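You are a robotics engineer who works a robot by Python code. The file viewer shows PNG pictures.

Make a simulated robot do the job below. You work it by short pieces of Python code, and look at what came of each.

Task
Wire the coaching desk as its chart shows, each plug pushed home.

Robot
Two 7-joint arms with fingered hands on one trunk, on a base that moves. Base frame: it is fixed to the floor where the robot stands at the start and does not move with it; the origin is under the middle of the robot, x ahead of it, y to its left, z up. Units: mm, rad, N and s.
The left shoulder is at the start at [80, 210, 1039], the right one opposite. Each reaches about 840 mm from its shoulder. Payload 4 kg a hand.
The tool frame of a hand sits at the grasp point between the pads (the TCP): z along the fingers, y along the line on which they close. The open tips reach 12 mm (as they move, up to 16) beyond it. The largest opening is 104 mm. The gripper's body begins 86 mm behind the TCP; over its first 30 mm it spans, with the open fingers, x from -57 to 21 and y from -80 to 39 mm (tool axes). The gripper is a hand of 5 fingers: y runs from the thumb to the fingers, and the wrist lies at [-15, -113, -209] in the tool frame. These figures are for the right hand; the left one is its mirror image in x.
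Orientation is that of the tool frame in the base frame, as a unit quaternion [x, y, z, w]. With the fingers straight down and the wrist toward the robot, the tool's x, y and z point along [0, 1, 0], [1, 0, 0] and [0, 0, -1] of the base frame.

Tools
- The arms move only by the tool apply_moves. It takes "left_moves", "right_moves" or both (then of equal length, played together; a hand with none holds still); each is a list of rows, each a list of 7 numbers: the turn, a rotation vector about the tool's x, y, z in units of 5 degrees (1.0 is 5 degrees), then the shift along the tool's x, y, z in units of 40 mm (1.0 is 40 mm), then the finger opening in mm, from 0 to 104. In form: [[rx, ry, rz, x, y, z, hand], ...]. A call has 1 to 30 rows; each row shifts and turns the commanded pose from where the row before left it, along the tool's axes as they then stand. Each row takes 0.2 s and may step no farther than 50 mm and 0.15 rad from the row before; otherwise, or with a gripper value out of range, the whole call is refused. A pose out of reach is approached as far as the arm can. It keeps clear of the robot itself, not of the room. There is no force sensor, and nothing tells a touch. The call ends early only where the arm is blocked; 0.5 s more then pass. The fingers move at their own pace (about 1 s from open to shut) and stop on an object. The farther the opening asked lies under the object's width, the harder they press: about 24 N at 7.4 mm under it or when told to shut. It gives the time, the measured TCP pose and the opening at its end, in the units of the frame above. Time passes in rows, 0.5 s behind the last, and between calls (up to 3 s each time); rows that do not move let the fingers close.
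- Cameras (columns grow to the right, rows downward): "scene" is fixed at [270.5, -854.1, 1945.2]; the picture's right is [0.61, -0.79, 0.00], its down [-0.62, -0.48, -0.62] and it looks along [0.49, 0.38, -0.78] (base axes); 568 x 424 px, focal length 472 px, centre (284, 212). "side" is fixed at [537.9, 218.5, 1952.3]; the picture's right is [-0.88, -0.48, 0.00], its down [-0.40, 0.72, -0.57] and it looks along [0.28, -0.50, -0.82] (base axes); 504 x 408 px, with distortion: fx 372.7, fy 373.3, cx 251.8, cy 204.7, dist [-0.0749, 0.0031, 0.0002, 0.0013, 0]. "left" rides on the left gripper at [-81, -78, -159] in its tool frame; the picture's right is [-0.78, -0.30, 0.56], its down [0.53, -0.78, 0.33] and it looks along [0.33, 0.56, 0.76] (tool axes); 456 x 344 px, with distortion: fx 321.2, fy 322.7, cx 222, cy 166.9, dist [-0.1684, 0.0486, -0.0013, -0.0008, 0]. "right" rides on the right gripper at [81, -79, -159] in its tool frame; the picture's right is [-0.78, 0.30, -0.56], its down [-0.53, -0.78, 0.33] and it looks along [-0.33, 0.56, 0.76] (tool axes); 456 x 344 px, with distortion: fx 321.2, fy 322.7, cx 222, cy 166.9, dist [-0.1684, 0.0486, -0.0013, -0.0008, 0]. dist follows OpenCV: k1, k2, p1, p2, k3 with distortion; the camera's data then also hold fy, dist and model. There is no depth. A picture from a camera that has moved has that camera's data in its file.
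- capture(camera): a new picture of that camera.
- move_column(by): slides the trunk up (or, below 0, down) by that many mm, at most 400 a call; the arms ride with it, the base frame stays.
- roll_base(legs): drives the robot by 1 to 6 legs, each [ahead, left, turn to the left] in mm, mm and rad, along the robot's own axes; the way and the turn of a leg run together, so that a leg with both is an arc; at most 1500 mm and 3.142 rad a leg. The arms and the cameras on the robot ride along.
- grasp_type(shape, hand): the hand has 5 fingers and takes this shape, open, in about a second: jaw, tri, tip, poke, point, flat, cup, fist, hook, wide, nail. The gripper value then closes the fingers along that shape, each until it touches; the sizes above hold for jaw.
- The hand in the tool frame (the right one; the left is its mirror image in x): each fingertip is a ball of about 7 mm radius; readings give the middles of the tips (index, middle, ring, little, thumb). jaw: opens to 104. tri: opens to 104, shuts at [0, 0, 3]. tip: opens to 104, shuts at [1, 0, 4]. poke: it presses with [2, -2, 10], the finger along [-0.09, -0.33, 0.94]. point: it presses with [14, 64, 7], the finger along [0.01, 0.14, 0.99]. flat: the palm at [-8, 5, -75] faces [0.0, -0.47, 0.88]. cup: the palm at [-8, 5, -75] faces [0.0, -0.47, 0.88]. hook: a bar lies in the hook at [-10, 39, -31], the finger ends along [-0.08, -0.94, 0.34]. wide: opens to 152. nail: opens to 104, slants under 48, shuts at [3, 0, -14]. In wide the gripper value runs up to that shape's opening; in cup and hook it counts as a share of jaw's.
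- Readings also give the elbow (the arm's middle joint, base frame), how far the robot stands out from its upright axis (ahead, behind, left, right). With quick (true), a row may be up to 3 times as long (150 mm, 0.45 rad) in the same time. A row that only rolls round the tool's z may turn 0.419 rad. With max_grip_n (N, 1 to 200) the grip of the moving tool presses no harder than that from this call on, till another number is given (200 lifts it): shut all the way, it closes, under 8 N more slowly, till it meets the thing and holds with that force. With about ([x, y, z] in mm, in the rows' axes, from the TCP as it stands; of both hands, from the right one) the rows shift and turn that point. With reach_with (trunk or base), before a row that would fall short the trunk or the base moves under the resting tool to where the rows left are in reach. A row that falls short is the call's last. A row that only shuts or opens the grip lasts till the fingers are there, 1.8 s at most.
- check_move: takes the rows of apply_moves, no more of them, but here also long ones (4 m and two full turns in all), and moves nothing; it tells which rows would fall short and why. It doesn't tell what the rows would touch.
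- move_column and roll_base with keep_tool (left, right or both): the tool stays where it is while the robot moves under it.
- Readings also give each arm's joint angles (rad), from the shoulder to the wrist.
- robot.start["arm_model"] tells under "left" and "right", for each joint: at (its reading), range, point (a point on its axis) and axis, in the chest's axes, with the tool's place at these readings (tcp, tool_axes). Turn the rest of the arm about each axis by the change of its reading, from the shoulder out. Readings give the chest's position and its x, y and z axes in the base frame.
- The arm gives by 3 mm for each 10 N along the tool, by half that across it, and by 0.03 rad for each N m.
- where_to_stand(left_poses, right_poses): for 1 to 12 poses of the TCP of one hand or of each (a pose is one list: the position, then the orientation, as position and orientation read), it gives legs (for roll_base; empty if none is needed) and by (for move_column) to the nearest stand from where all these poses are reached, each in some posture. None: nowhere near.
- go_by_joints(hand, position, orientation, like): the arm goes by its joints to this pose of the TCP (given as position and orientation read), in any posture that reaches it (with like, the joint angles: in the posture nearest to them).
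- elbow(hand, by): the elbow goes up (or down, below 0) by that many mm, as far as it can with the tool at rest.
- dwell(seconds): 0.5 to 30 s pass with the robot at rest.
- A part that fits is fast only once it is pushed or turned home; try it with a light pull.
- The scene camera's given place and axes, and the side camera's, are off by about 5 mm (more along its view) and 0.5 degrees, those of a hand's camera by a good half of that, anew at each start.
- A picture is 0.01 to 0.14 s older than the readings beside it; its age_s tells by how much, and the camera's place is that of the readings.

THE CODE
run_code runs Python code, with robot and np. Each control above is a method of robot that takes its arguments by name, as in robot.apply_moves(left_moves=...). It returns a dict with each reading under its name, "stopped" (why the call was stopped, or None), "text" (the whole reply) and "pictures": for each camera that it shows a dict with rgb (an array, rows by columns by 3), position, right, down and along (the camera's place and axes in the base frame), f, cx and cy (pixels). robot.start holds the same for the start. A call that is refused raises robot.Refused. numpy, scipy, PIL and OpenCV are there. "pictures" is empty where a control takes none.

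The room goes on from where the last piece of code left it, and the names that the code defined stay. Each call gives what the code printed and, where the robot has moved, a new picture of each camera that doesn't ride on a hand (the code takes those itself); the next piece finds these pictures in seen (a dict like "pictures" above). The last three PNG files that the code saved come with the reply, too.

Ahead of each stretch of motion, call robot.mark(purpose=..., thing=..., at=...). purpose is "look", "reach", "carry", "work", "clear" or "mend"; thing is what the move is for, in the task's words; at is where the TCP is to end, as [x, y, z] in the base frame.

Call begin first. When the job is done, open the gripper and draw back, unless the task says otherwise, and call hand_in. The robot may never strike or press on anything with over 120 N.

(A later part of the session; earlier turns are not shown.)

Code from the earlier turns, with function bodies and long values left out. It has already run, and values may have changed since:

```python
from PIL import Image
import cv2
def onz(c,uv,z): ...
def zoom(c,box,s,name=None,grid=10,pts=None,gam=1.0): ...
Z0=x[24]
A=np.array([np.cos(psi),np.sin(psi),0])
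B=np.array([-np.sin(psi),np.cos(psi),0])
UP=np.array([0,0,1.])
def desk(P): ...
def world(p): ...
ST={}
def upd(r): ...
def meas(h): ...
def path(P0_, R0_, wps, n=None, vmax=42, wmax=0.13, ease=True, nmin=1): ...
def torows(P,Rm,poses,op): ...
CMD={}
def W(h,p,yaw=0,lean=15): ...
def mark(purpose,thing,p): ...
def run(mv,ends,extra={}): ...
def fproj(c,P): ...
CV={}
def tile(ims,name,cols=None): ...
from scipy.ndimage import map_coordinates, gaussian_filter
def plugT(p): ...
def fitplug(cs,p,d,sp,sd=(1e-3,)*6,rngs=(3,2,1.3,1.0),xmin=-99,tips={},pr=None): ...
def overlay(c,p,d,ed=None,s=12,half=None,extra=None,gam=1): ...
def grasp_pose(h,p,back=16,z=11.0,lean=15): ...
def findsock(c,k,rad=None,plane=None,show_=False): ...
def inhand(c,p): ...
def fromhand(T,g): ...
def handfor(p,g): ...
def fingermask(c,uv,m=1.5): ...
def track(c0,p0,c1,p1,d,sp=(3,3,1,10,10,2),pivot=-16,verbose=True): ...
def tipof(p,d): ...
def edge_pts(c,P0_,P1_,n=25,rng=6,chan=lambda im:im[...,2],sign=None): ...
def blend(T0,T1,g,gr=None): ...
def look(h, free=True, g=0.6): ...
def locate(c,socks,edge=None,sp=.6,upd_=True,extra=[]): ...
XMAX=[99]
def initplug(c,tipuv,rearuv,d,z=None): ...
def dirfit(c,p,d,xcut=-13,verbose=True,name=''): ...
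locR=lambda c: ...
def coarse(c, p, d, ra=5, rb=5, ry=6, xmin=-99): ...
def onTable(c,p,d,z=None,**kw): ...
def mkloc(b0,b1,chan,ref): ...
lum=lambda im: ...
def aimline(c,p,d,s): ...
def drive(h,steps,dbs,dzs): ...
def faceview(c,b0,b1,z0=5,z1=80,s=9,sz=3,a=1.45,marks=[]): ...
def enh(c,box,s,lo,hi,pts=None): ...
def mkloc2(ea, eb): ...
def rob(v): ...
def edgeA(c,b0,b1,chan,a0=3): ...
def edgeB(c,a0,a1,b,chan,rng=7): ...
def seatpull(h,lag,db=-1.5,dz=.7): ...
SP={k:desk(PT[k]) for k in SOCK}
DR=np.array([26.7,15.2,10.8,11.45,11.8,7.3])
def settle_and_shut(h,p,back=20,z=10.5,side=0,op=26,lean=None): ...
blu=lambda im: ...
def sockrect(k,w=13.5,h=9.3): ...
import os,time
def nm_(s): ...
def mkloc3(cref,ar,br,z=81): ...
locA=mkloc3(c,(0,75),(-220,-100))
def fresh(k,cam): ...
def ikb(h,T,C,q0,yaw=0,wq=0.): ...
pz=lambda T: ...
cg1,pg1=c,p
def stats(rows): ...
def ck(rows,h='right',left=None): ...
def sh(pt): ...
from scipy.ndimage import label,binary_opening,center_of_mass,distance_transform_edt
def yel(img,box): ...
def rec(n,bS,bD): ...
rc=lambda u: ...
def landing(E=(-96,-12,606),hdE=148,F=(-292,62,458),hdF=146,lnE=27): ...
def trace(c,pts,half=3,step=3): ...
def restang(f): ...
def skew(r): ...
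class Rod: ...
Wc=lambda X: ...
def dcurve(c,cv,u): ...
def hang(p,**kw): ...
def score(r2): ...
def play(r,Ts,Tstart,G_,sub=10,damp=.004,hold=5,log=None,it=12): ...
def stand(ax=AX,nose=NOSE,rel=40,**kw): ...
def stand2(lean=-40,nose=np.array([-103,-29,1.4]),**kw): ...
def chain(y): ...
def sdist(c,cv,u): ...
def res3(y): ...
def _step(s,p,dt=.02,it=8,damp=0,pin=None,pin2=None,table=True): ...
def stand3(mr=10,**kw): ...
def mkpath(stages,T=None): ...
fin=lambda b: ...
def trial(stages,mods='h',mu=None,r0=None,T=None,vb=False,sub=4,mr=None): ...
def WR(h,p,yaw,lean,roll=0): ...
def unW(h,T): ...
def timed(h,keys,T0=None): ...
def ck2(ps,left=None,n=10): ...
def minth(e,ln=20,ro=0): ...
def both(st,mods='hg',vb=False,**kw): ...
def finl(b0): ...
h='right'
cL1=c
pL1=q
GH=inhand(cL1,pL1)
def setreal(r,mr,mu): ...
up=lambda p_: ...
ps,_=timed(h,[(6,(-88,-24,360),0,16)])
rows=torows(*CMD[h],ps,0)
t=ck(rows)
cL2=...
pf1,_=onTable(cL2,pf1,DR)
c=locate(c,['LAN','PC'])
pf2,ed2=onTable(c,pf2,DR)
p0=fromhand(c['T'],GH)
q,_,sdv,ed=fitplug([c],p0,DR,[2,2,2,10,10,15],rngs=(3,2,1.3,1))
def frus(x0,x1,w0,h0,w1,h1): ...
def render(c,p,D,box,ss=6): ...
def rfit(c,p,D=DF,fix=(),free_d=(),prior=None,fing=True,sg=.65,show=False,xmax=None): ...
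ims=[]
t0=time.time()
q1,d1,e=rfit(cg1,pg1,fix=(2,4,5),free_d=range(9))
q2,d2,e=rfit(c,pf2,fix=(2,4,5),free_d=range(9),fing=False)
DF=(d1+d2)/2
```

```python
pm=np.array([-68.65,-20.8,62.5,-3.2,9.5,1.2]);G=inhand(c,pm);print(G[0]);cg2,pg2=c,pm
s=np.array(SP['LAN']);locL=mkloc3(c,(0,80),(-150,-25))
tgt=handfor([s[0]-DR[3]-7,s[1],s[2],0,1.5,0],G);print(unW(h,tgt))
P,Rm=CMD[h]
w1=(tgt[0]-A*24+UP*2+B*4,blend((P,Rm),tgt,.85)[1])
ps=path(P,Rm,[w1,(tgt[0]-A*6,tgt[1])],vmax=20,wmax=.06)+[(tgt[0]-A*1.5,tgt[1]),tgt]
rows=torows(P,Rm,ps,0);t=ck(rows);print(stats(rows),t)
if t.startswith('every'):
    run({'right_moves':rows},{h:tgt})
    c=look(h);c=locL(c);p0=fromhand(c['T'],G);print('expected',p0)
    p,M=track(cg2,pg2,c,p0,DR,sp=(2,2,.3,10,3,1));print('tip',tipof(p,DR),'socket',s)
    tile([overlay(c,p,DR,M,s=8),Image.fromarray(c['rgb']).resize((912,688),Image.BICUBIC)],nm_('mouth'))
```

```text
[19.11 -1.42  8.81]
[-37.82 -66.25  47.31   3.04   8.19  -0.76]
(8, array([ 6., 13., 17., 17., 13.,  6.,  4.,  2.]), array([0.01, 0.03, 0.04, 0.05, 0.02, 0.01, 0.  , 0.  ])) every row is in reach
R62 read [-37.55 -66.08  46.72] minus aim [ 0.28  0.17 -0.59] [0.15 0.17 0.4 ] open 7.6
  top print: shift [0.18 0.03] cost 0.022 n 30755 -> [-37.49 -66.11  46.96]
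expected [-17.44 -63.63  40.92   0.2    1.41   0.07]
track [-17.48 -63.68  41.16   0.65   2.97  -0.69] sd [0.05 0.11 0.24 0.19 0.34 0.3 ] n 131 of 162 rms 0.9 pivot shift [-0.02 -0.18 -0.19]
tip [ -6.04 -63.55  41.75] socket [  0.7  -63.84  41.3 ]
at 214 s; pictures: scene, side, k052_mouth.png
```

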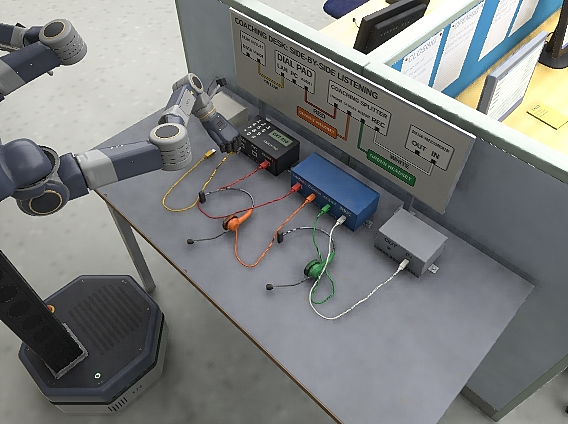

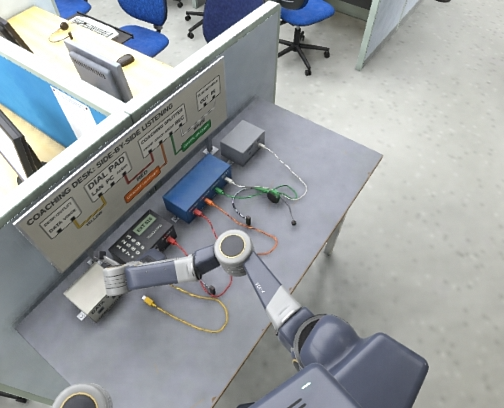

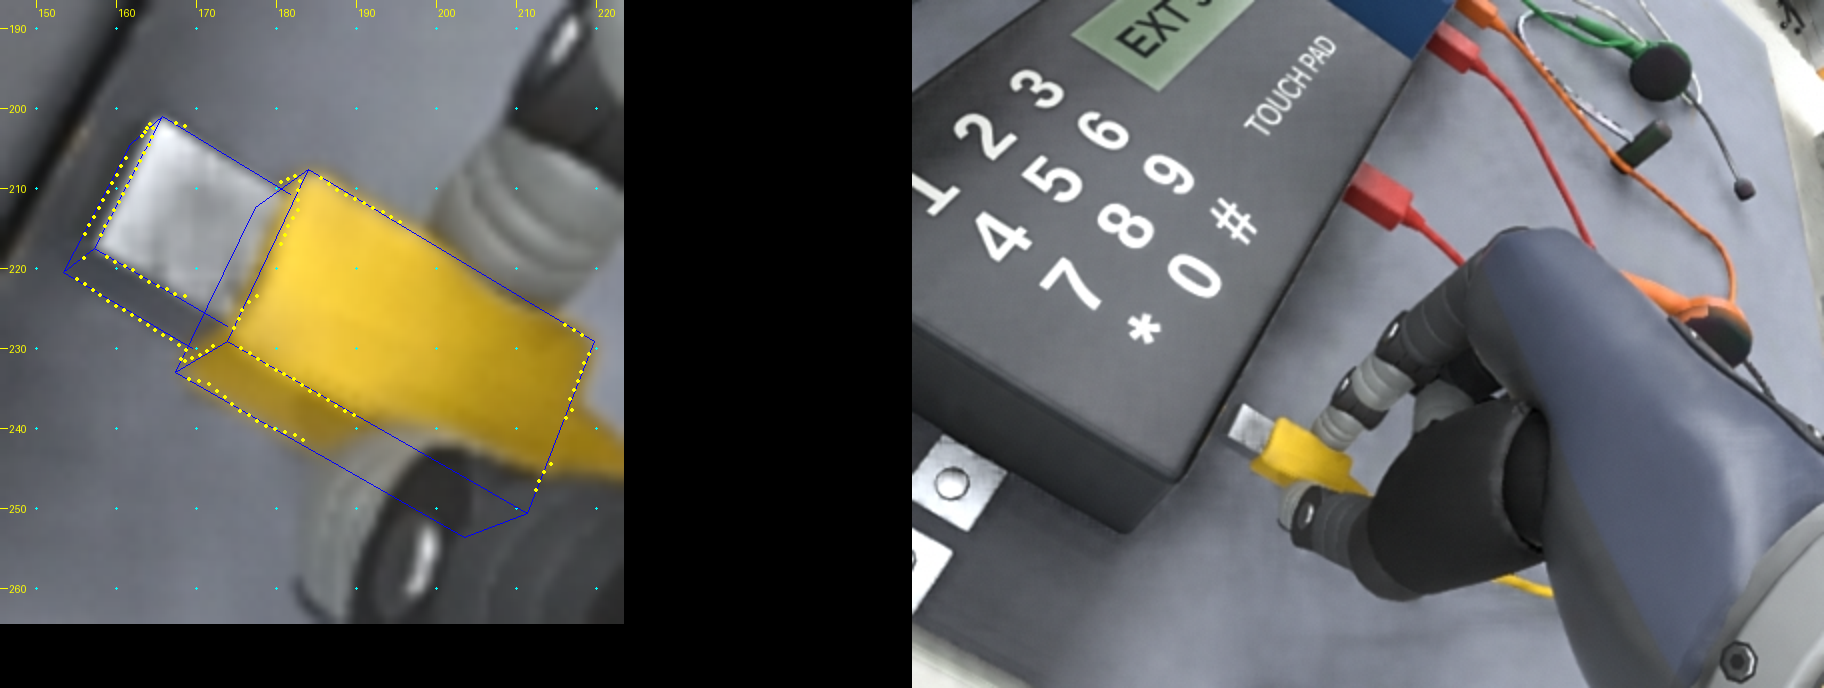

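```python
p=(np.array(p)+p0)/2;G=inhand(c,p);cg3,pg3=c,p
mark('work','yellow plug into dial pad LAN',desk(CMD[h][0])+[24,0,0])
drive(h,[4,3,3],[-.2,-.2,-.2],[0,0,0])
c=look(h,False);c=locL(c);p0=fromhand(c['T'],G);print('expected',p0)
XMAX[0]=1
try: p,M=track(cg3,pg3,c,p0,DR,sp=(3,2,.5,10,3,1))
finally: XMAX[0]=99
print(c['tips'][[0,4]].ravel())
overlay(c,p,DR,M,s=8).save(nm_('lan_in1'))
```

```text
R63 read [-29.09 -67.02  47.63] minus aim [-1.43 -0.68  0.67] [0.02 0.12 0.13] open 7.7
  top print: shift [0.3  0.38] cost 0.025 n 30755 -> [-28.8  -66.67  47.63]
expected [ -8.79 -64.16  41.66   0.56   2.07  -0.28]
track [ -9.32 -64.11  41.27   2.02   2.02  -0.02] sd [0.11 0.19 0.42 0.39 0.64 0.36] n 75 of 86 rms 1.02 pivot shift [-0.52 -0.36 -0.38]
[  1.4  10.1   4.6   1.5 -14.4   3. ]
at 215 s; pictures: scene, side, k053_lan_in1.png
```

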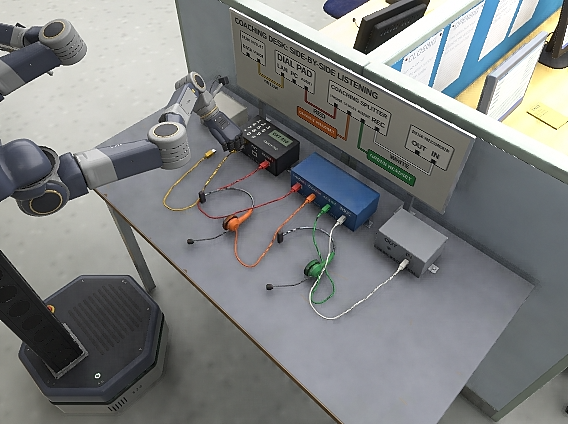

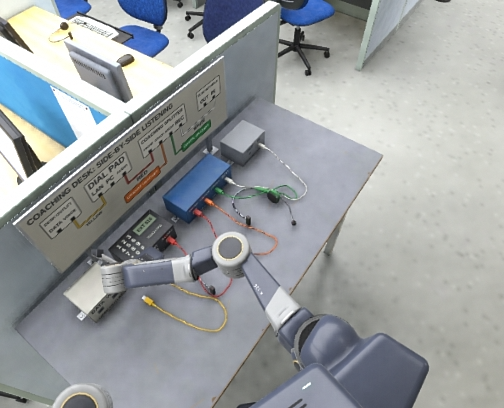

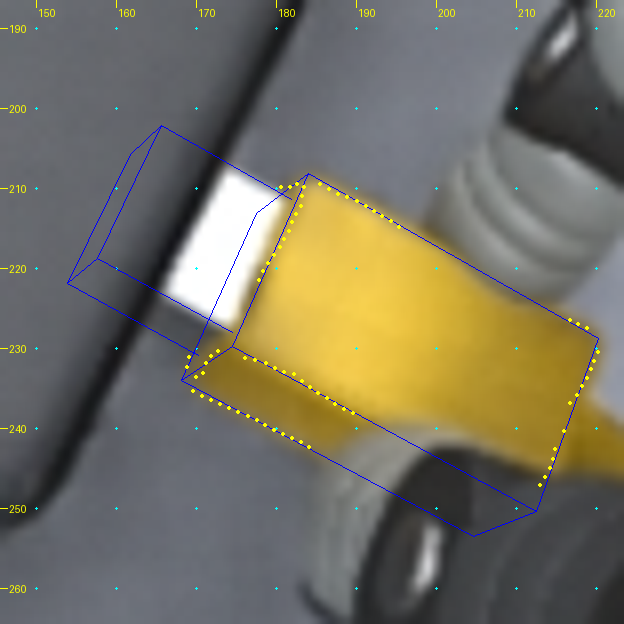

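```python
cg3,pg3=c,np.array([p[0],p[1],41.3,p[3],.5,0])
drive(h,[3,3,3.5,3.5,3],[.4,.8,1.2,1.5,1.7],[-.1,-.3,-.5,-.6,-.7])
def after2(c,p,ref,loc,name):
    c2=loc(look(h,False));best=None
    for da in (0,-2.5,-5):
        XMAX[0]=-11
        try:
            q,M=track(*ref,c2,np.array(p)+[da,0,0,0,0,0],DR,sp=(3,3,.1,10,.5,.5),verbose=False);sc=sum(abs(m[1][1])>.9 and m[0][0]<-20 for m in M)+.1*len(M)
            if best is None or sc>best[0]: best=(sc,q,M)
        except Exception as e: pass
        finally: XMAX[0]=99
    _,q,M=best;print('   plug',q,'lag',round((CMD[h][0]-c2['T'][0])@A,1),'in hand',inhand(c2,q)[0],c2['tips'][[0,4]].ravel());overlay(c2,q,DR,M,s=8).save(name);return c2,q
c,p=after2(c,[.8,s[1],41.3,0,0,0],(cg3,pg3),locL,nm_('lan_in2'))
```

```text
R64 read [-18.74 -67.13  46.08] minus aim [-7.08 -2.48 -0.18] [-0.29  0.69 -0.15] open 6.7
  top print: shift [ 0.92 -0.58] cost 0.032 n 30755 -> [-17.86 -67.68  46.08]
   plug [ -3.06 -64.1   41.3    5.84   0.     0.01] lag 6.2 in hand [14.24 -2.84  6.62] [  0.7  10.2   3.9  -3.5 -14.1   3.6]
at 216 s; pictures: scene, side, k054_lan_in2.png
```

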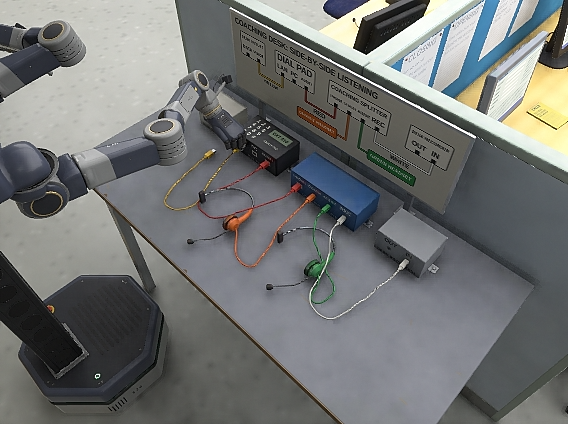

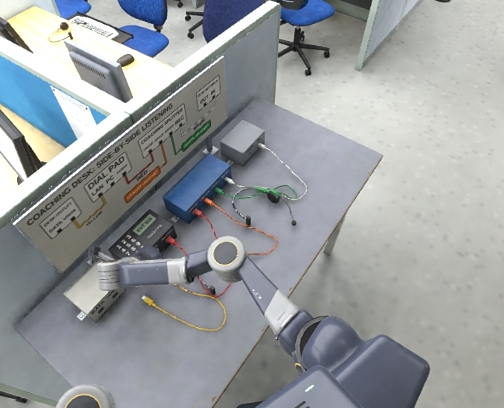

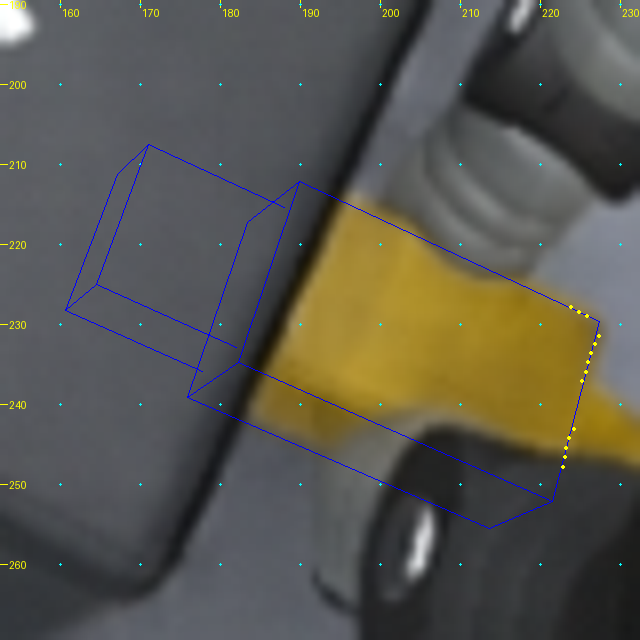

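```python
ex=[fproj(c,np.array([world((a_,b_,81)) for b_ in np.arange(-30,-140,-8)])) for a_ in (1,-4,-9)]
zoom(c,(150,100,300,280),5,nm_('near'),grid=20,pts=np.vstack(ex),gam=.7)
print(unW(h,c['T']),unW(h,CMD[h]))
```

```text
[-17.86 -67.68  46.08   3.1    7.4   -0.94] [-11.66 -64.64  46.26   3.24   8.1   -0.68]
at 216 s; pictures: k055_near.png
```

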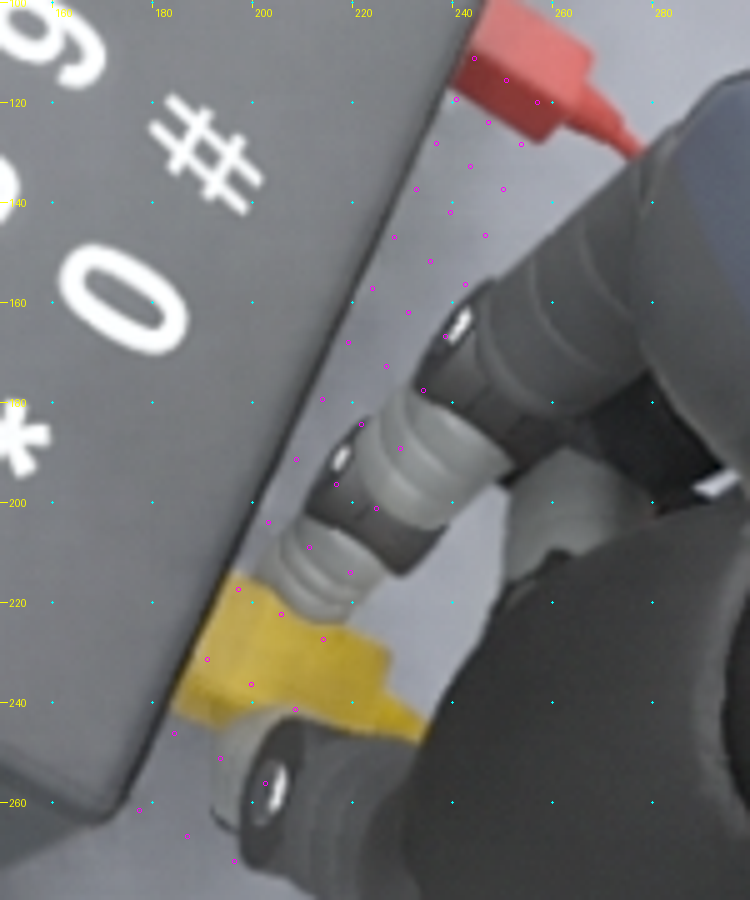

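```python
drive(h,[0.5,1.5,1.5],[1.6,2.4,2.6],[0,0,0])
c,p=after2(c,[.8,s[1],41.3,2,0,0],(cg3,pg3),locL,nm_('lan_in3'))
```

```text
R65 read [-15.37 -63.77  46.47] minus aim [-7.21 -1.72  0.21] [-0.25  0.62 -0.2 ] open 7.0
  top print: shift [ 0.63 -1.13] cost 0.027 n 30755 -> [-14.77 -64.84  46.47]
   plug [  0.99 -63.19  41.3    1.17   0.01   0.01] lag 6.6 in hand [15.03 -0.89  7.17] [  0.6  10.4   3.4  -0.9 -14.1   2.9]
at 217 s; pictures: scene, side, k056_lan_in3.png
```

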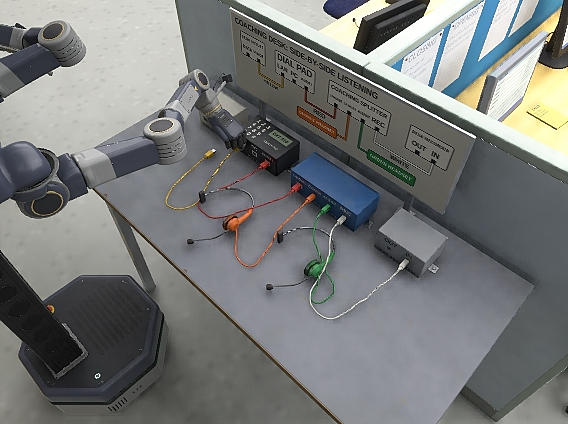

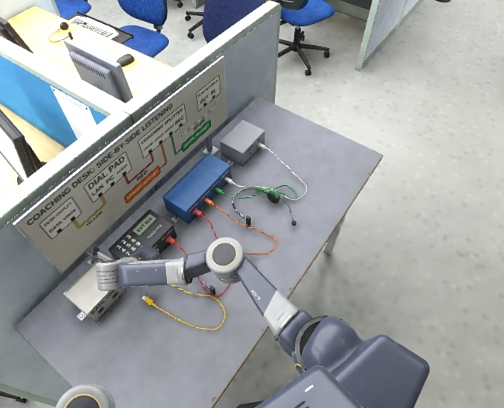

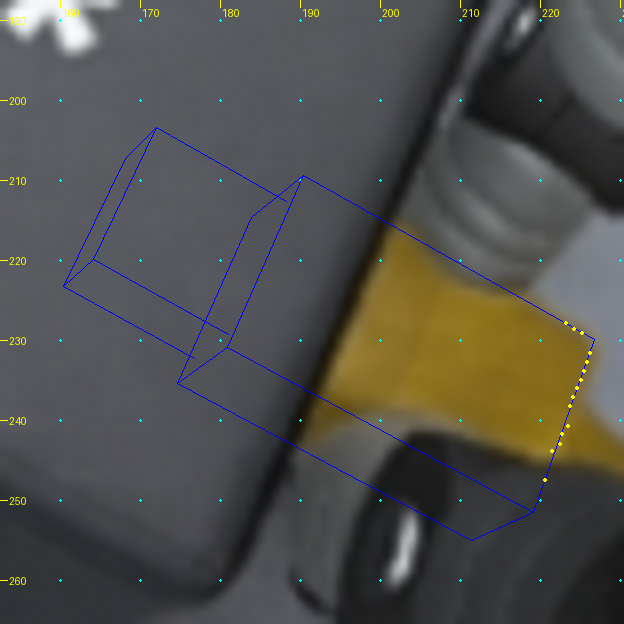

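```python
drive(h,[-3.2,-3.2,-3.2],[-1.4,-2.8,-3.2],[.3,.6,.6])
c,p=after2(c,[.8,s[1],41.3,0,0,0],(cg3,pg3),locL,nm_('lan_in4'))
cS=fresh('S','scene');cD=fresh('D','side')
tile([zoom(cS,(150,110,290,230),5,grid=20),zoom(cD,(110,240,250,360),5,grid=20)],nm_('lan_home'))
```

```text
R66 read [-17.49 -65.08  46.11] minus aim [ 0.27  0.17 -0.75] [-0.    0.04  0.32] open 7.1
  top print: shift [ 0.35 -0.39] cost 0.026 n 30755 -> [-17.16 -65.45  46.11]
   plug [  0.96 -62.9   41.3    1.2    0.01   0.01] lag -0.6 in hand [17.39 -1.48  7.3 ] [  0.8   9.8   3.8   1.9 -13.5   3.3]
at 218 s; pictures: scene, side, k057_lan_in4.png, k058_lan_home.png
```

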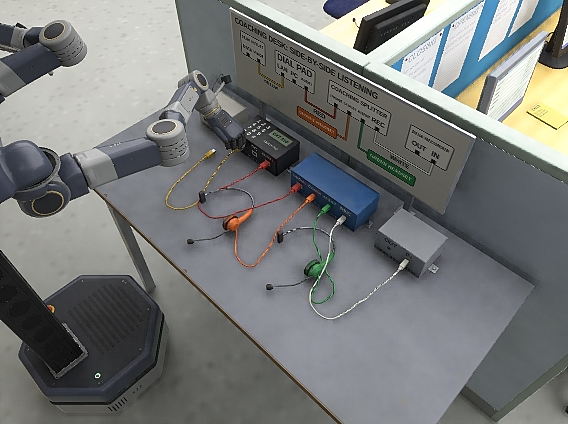

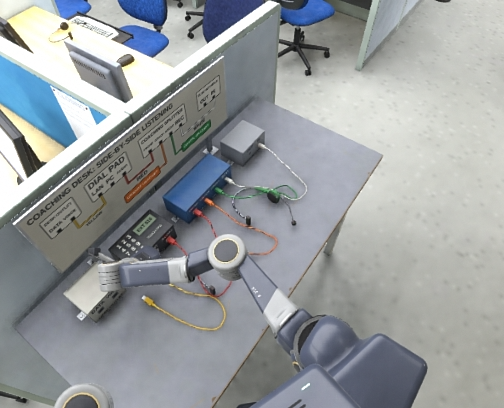

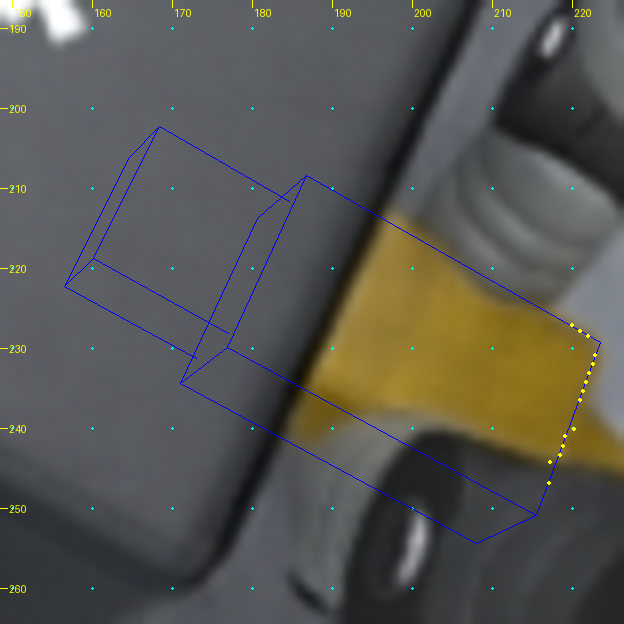

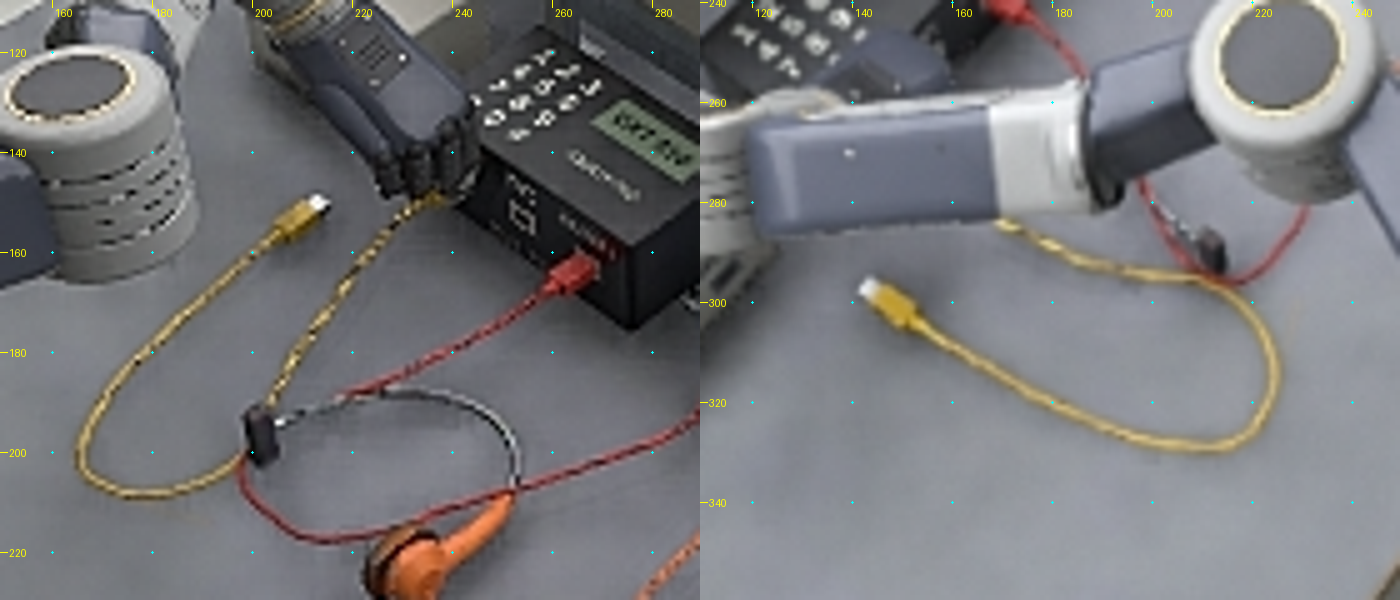

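```python
def plugpx(c_,p_): P,Rm=plugT(p_);return fproj(c_,np.array([P+Rm[:,0]*t for t in(6.5,-13.3,-33)]))
tile([zoom(cS,(195,140,225,165),20,grid=5,pts=plugpx(cS,pf2)),zoom(cD,(133,288,163,313),20,grid=5,pts=plugpx(cD,pf2))],nm_('free'))
print(desk(onz(cS,yel(cS['rgb'],(200,145,220,160))[:2],Z0+9)),desk(onz(cD,yel(cD['rgb'],(140,292,156,308))[:2],Z0+9)),pf2)
```

```text
[-84.22   7.95   9.  ] [-85.99   8.31   9.  ] [-67.82   8.67   7.    -0.02  -0.    -0.  ]
at 218 s; pictures: k059_free.png
```

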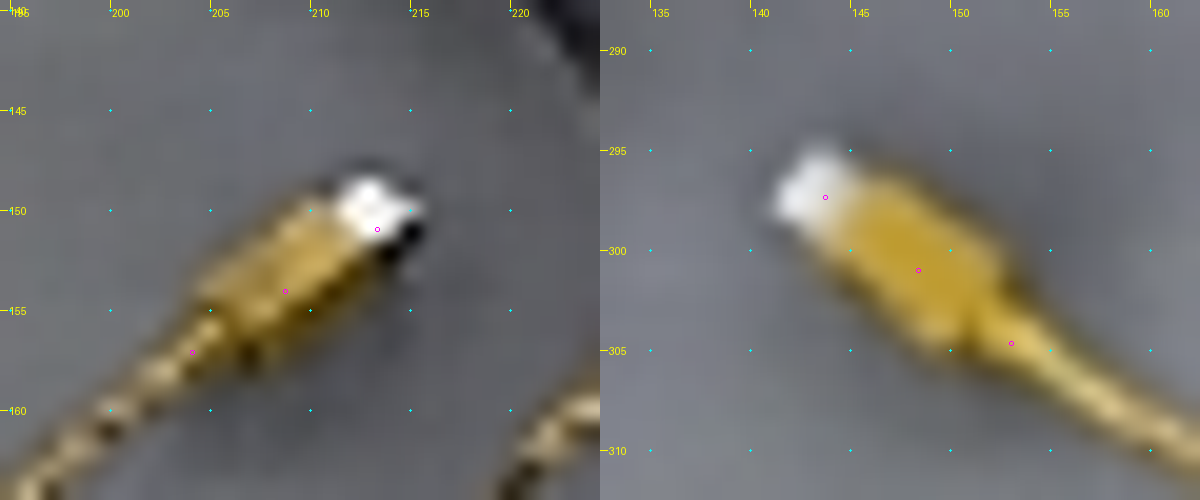

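```python
P,Rm=CMD[h];P=P+A*0.5
gp,gy=grasp_pose(h,pf2,back=19.5,z=17,lean=20);T=W(h,gp,gy,20)
l=[(P,Rm),(P+UP*8-A*1,Rm),(P+UP*22-A*6,Rm)]
rest_=path(*l[-1],[W(h,(-48,-45,72),2,14),W(h,(-80,0,52),0,19),W(h,(gp[0],gp[1]-.5,28),gy,20)],vmax=30)
ps=l+rest_[:-1]+[W(h,(gp[0],gp[1],22),gy,20),T,T]
rows=torows(*CMD[h],ps,31);t=ck(rows);print(stats(rows),t,[np.round(desk(x[0])) for x in ps])
if t.startswith('every'):
    mark('clear','yellow plug in LAN',desk(l[-1][0]))
    run({'right_moves':rows[:3]},{h:ps[2]})
    c=look(h);c=locL(c);XMAX[0]=-9
    try: q,M=track(cg3,pg3,c,[.9,s[1],41.3,0,0,0],DR,sp=(3,3,.1,10,.5,.5));i1=overlay(c,q,DR,M,s=7)
    finally: XMAX[0]=99
    mark('reach','free yellow plug',(gp[0],gp[1],10.7))
    run({'right_moves':torows(*CMD[h],ps[3:],31)},{h:T})
    c=look(h);p,ed=onTable(c,pf2,DR)
    q,_,sdv,ed2=fitplug([c],p,DR,[3,3,5,5,.05,.05],rngs=(1.6,1.2,1));print('free z',q)
    tile([i1,overlay(c,p,DR,ed,s=7)],nm_('ye1_hover'))
    Image.fromarray(c['rgb']).resize((912,688),Image.BICUBIC).save(nm_('full'))
```

```text
(11, array([ 1.,  8., 15., 10., 21., 28., 28., 21., 16.,  5.,  0.]), array([0.  , 0.  , 0.  , 0.03, 0.07, 0.05, 0.04, 0.02, 0.01, 0.  , 0.  ])) every row is in reach [array([-17., -65.,  47.]), array([-18., -65.,  55.]), array([-23., -65.,  69.]), array([-31., -60.,  71.]), array([-47., -46.,  72.]), array([-64., -24.,  67.]), array([-78.,  -2.,  55.]), array([-86.,   6.,  37.]), array([-89.,   9.,  22.]), array([-89.,   9.,  17.]), array([-89.,   9.,  17.])]
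R67 read [-23.39 -65.    67.6 ] minus aim [-0.13  0.24 -1.26] [-0.02  0.09  0.22] open 32.9
  top print: shift [ 0.46 -0.93] cost 0.024 n 30755 -> [-22.9  -65.98  68.1 ]
track [  1.09 -64.14  41.3   -3.02   0.01   0.39] sd [0.09 0.24 0.17 1.23 0.5  0.46] n 16 of 26 rms 0.92 pivot shift [0.21 0.54 0.  ]
R68 read [-86.87   8.51  18.15] minus aim [ 1.65 -0.16  1.15] [-0.14  0.18  0.07] open 32.9
  on desk [-68.79   9.2    7.01   2.73  -0.01   0.  ] in hand [13.98 -0.63 16.42]
free z [-68.87   9.82   8.61   2.75  -0.02  -0.  ]
at 222 s; pictures: scene, side, k060_ye1_hover.png, k061_full.png
```

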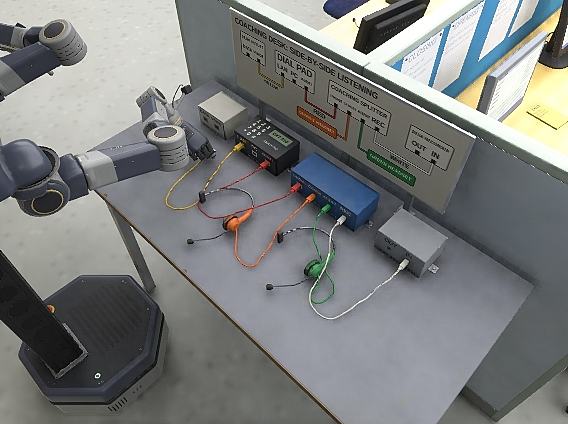

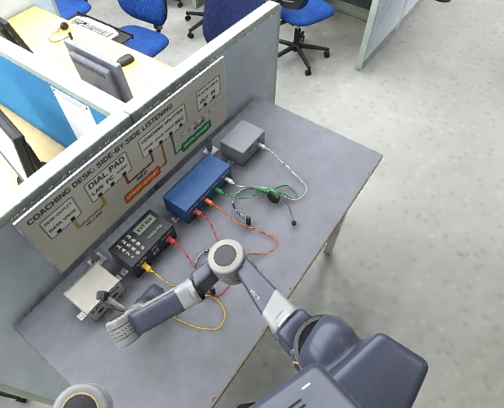

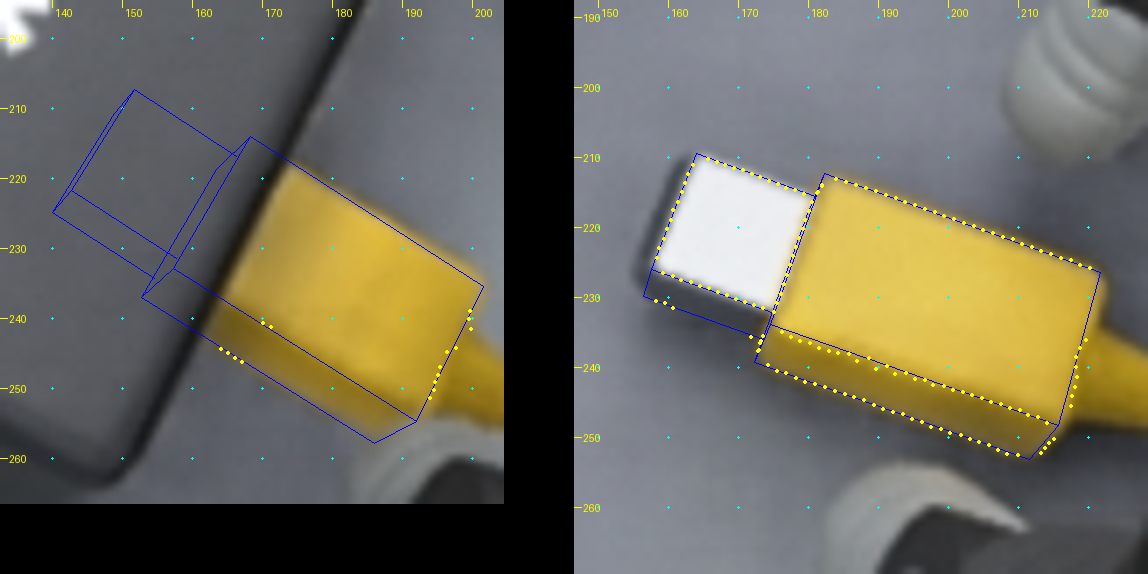

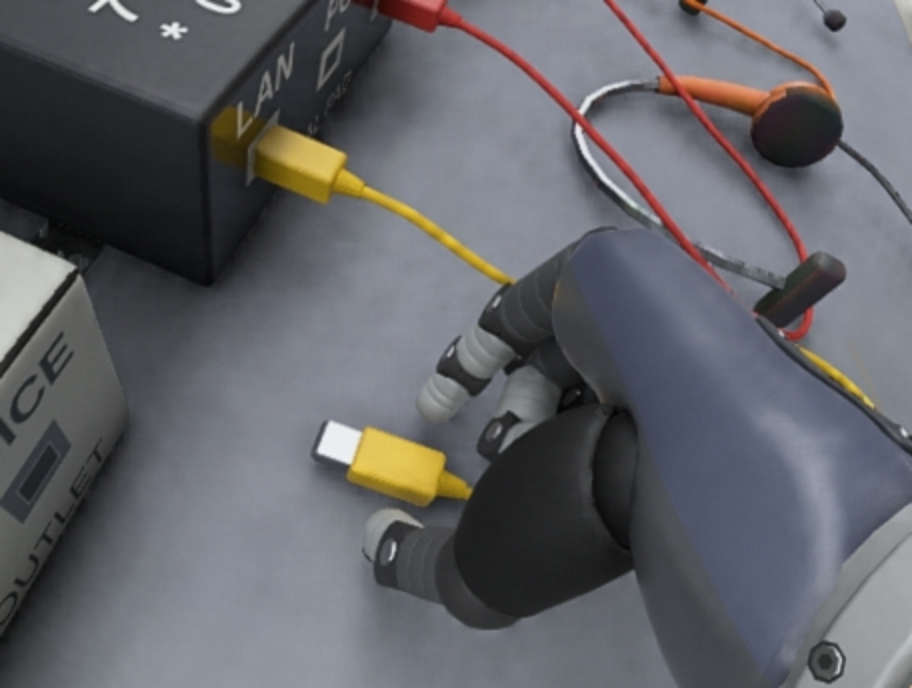

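```python
cV0=c;print('VOICE',findsock(c,'VOICE'))
settle_and_shut(h,p,back=19.8,z=10.9,side=.8,op=31)
c=look(h,False);p,ed=onTable(c,p,DR,ra=3,rb=3,ry=6);cg1,pg1=c,p
print(c['tips'][[0,4]],'VOICE',findsock(c,'VOICE'))
overlay(c,p,DR,ed,s=8).save(nm_('ye1_grip'))
```

```text
VOICE None
R69 read [-91.14   8.07  12.89] minus aim [-1.41  0.67  1.99] [ 0.24 -0.07 -0.28] open 13.6
  on desk [-68.42   9.62   7.01   2.12  -0.     0.  ] in hand [19.37 -0.55 13.34]
[[  0.4  13.1   3.4]
 [  0.6 -17.2   2.9]] VOICE None
at 223 s; pictures: scene, side, k062_ye1_grip.png
```

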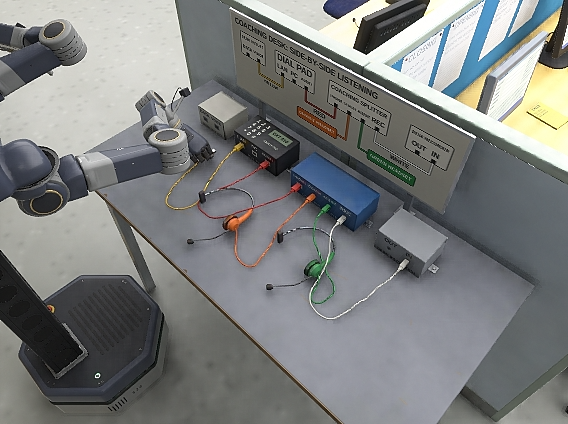

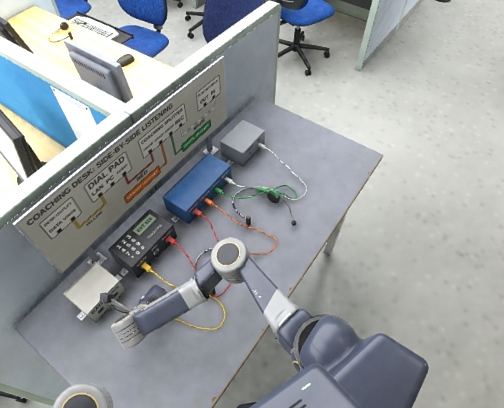

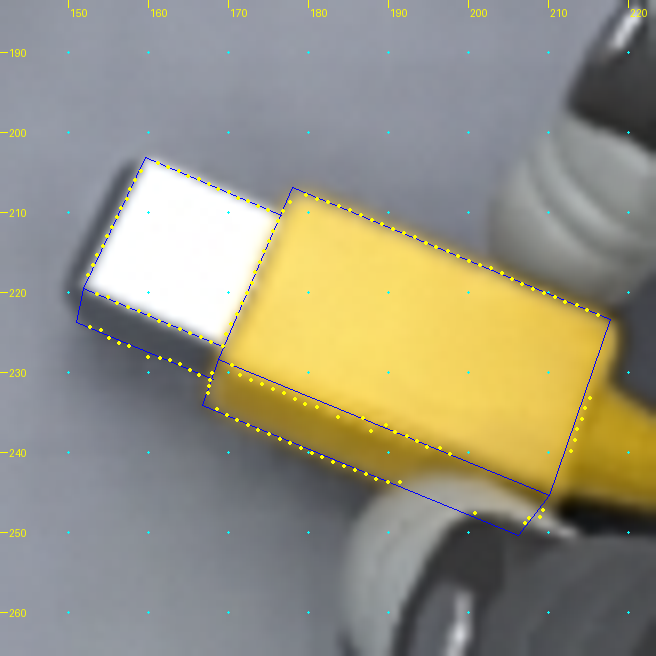

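```python
c=look(h,False);p,ed=onTable(c,p,DR,ra=3,rb=3,ry=6)
print(c['tips'][[0,4]],c['tips'] is cg1['tips'],ST['right_opening'],ST['right_fingertips'])
overlay(c,p,DR,ed,s=8).save(nm_('ye1_grip'))
```

```text
R70 read [-91.14   8.07  12.89] minus aim [-1.41  0.67  1.99] [ 0.24 -0.07 -0.28] open 13.6
  on desk [-68.41   9.62   7.01   2.1   -0.    -0.  ] in hand [19.37 -0.55 13.34]
[[  0.4  13.1   3.4]
 [  0.6 -17.2   2.9]] False 13.6 [[0.4, 13.1, 3.4], [-8.7, -3.5, -46.8], [-25.6, -6.9, -54.4], [-35.9, -8.8, -61.1], [0.6, -17.2, 2.9]]
at 223 s; pictures: k063_ye1_grip.png
```

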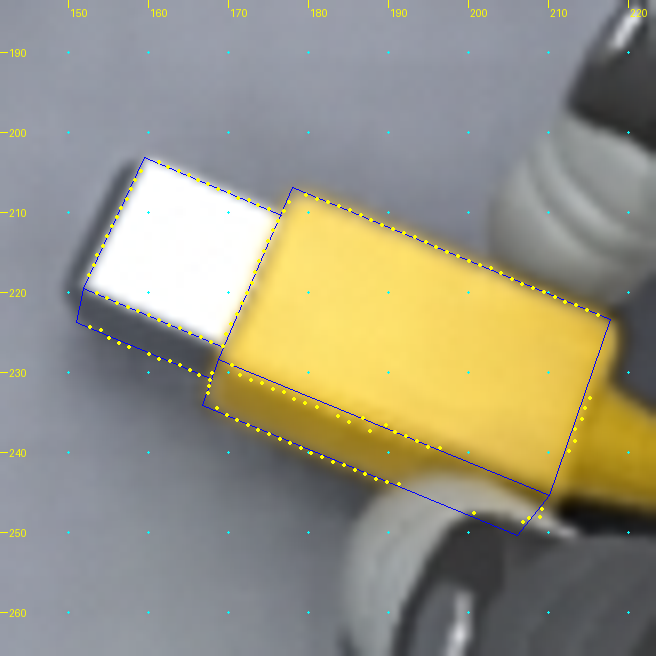

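```python
drive(h,[.8,0,0],[0,0,0],[1.5,1.5,1.5])
c=look(h,False);p,ed=onTable(c,p,DR,ra=3,rb=3,ry=6)
print(c['tips'][[0,4]])
overlay(c,p,DR,ed,s=8).save(nm_('ye1_grip'))
```

```text
R71 read [-88.51   7.89  13.25] minus aim [0.42 0.49 0.85] [ 0.15 -0.06 -0.3 ] open 11.9
  on desk [-65.56  10.62   7.01   6.23  -0.    -0.  ] in hand [19.5  -1.74 13.77]
[[  2.5  10.4   3.8]
 [ -0.3 -14.1   3.7]]
at 224 s; pictures: scene, side, k064_ye1_grip.png
```

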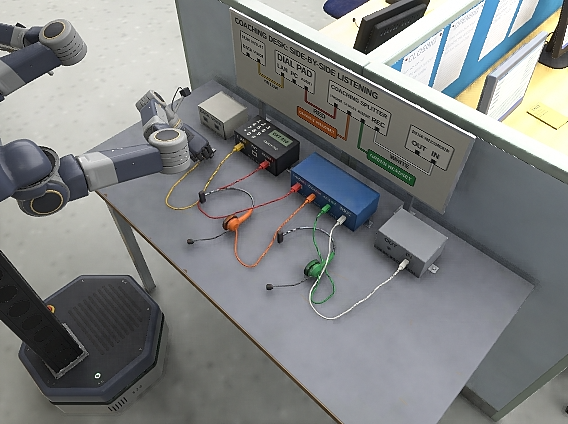

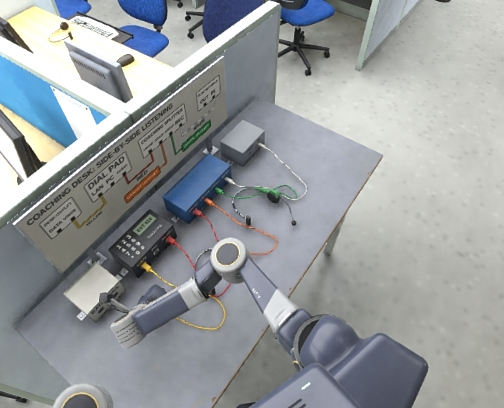

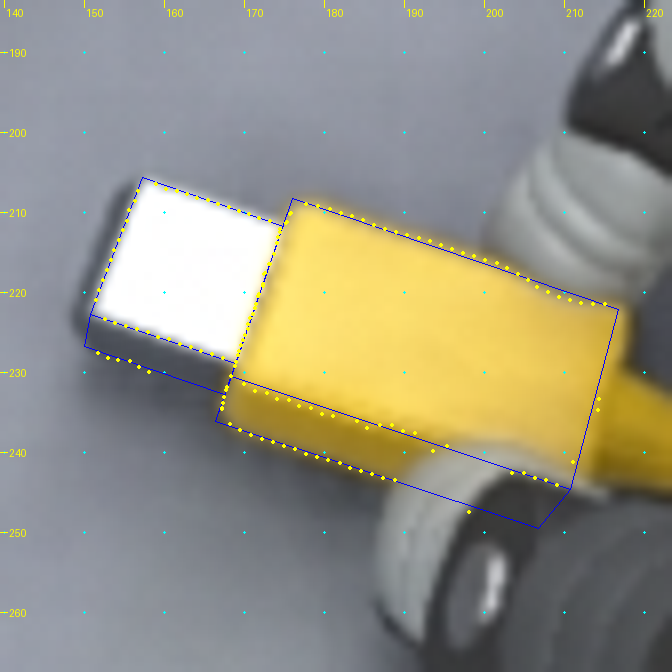

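```python
cg1,pg1=c,p;G=inhand(c,p);s=np.array(SP['VOICE']);print(s)
T=handfor([s[0]-42,s[1],s[2],3,0,0],G);P,Rm=CMD[h];print(unW(h,T))
l1=(P+UP*6,Rm);l2=(P+UP*16+B*4+A*1,blend((P,Rm),T,.1)[1])
ps=[l1,l2]+path(*l2,[(T[0]-A*5-B*14-UP*2,blend((P,Rm),T,.8)[1]),T],vmax=20)+[T]
rows=torows(P,Rm,ps,0);t=ck(rows);print(stats(rows),t)
if t.startswith('every'):
    mark('carry','yellow plug to outlet VOICE',desk(T[0])+[24,0,0])
    run({'right_moves':rows},{h:T})
    c=look(h)
    Image.fromarray(c['rgb']).resize((912,688),Image.BICUBIC).save(nm_('full'))
    print('VOICE',findsock(c,'VOICE'))
    faceview(c,110,10,s=8,sz=5,a=s[0],marks=[(s[1],41.3)]).save(nm_('face'))
```

```text
[ 0.63 59.28 41.31]
[-64.43  57.84  47.55  -0.79  20.07   0.15]
(8, array([ 6., 11.,  6., 13., 18., 13.,  6.,  0.]), array([0.  , 0.01, 0.01, 0.01, 0.02, 0.01, 0.  , 0.  ])) every row is in reach
R72 read [-65.59  58.87  46.94] minus aim [-1.15  1.02 -0.61] [ 0.22 -0.06 -0.02] open 12.0
VOICE (array([108.14, 195.08]), array([-0.44, -0.44]), np.float64(0.04486811134608337))
at 226 s; pictures: scene, side, k065_full.png, k066_face.png
```

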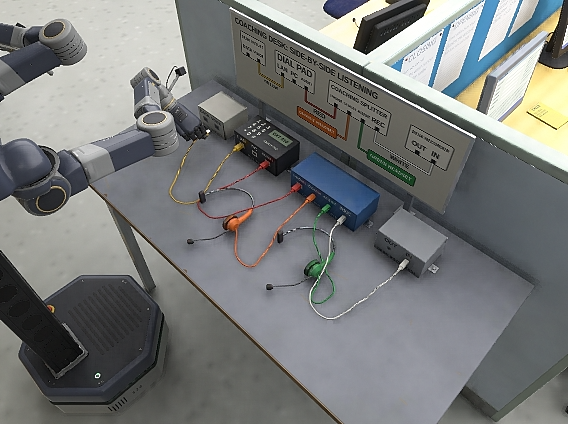

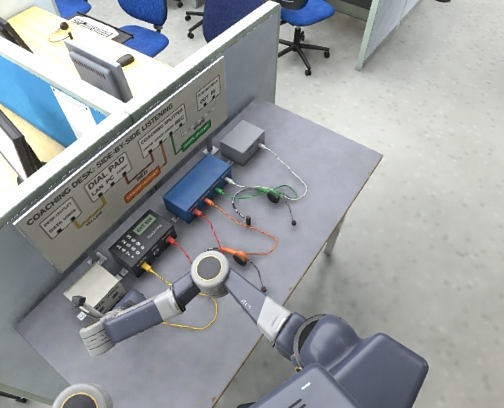

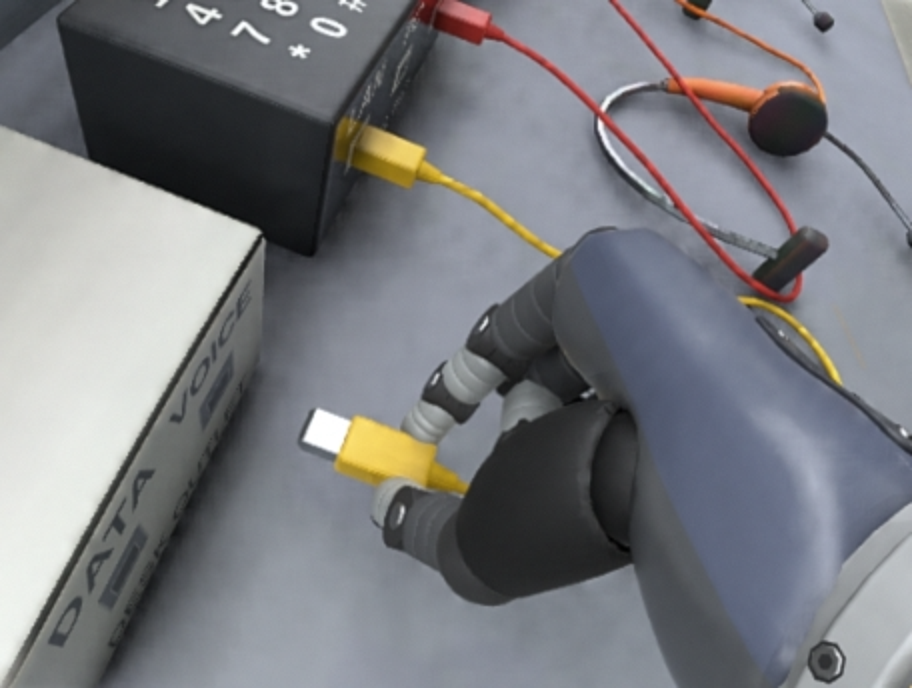

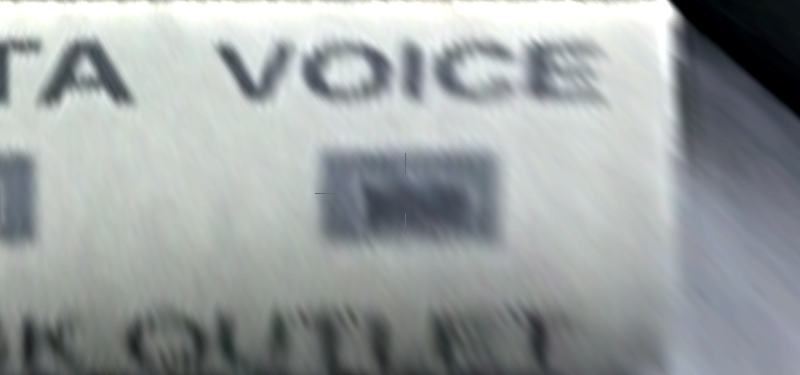

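```python
c=locate(c,['VOICE','DATA'])
for k in ['VOICE','DATA']: print(k,findsock(c,k))
p0=fromhand(c['T'],G);print('expected',p0)
p,M=track(cg1,pg1,c,p0,DR,sp=(2,2,.5,10,3,1));dirfit(c,p,DR);print(c['tips'][[0,4]].ravel())
ea=edgeA(c,40,125,lum);eb=edgeB(c,10,70,24,lum);print(ea,eb)
E=edge_pts(c,world((3,40,81)),world((3,125,81)),n=16,rng=6,chan=lum)+edge_pts(c,world((10,24,81)),world((70,24,81)),n=16,rng=7,chan=lum)
tile([overlay(c,p,DR,M,s=7),zoom(c,(0,50,170,300),3,pts=[e[1] for e in E],grid=20)],nm_('stageV'))
locV2=mkloc3(c,(-5,75),(10,110));cc=locL(dict(c));CV[c['name']]=c
```

```text
locate [0.08 0.47 0.26] [ 0. -0. -0.] n 2 0 res [ 0.13 -0.1  -0.14  0.13] -> [-65.04  58.93  47.45]
VOICE (array([108.15, 195.07]), array([0.16, 0.17]), np.float64(0.04457139486337558))
DATA (array([ 61.81, 283.44]), array([-0.11, -0.15]), np.float64(0.04647770241874849))
expected [-41.98  60.37  41.23   2.99   0.04   0.11]
track [-41.47  59.39  41.38   0.52   1.13   1.37] sd [0.02 0.1  0.24 0.17 0.27 0.34] n 150 of 172 rms 0.62 pivot shift [ 0.49 -0.29 -0.14]
 given [0.52 1.13] dirfit [ 0.29 -1.9 ] [0.49 1.54] [(0, 13), (0, 15), (0, 16), (1, 6), (1, 15), (0, 12), (0, 12), (0, 12), (1, 11)]
[  2.5  10.4   3.8   1.  -13.9   2.7]
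(np.float64(2.3576547603646683), np.float64(0.05213373864697416)) (np.float64(25.095418318082253), np.float64(0.07351506562019619), 16)
  top print: shift [0.06 0.47] cost 0.014 n 12180 -> [-64.98  59.38  47.45]
at 226 s; pictures: k067_stageV.png
```

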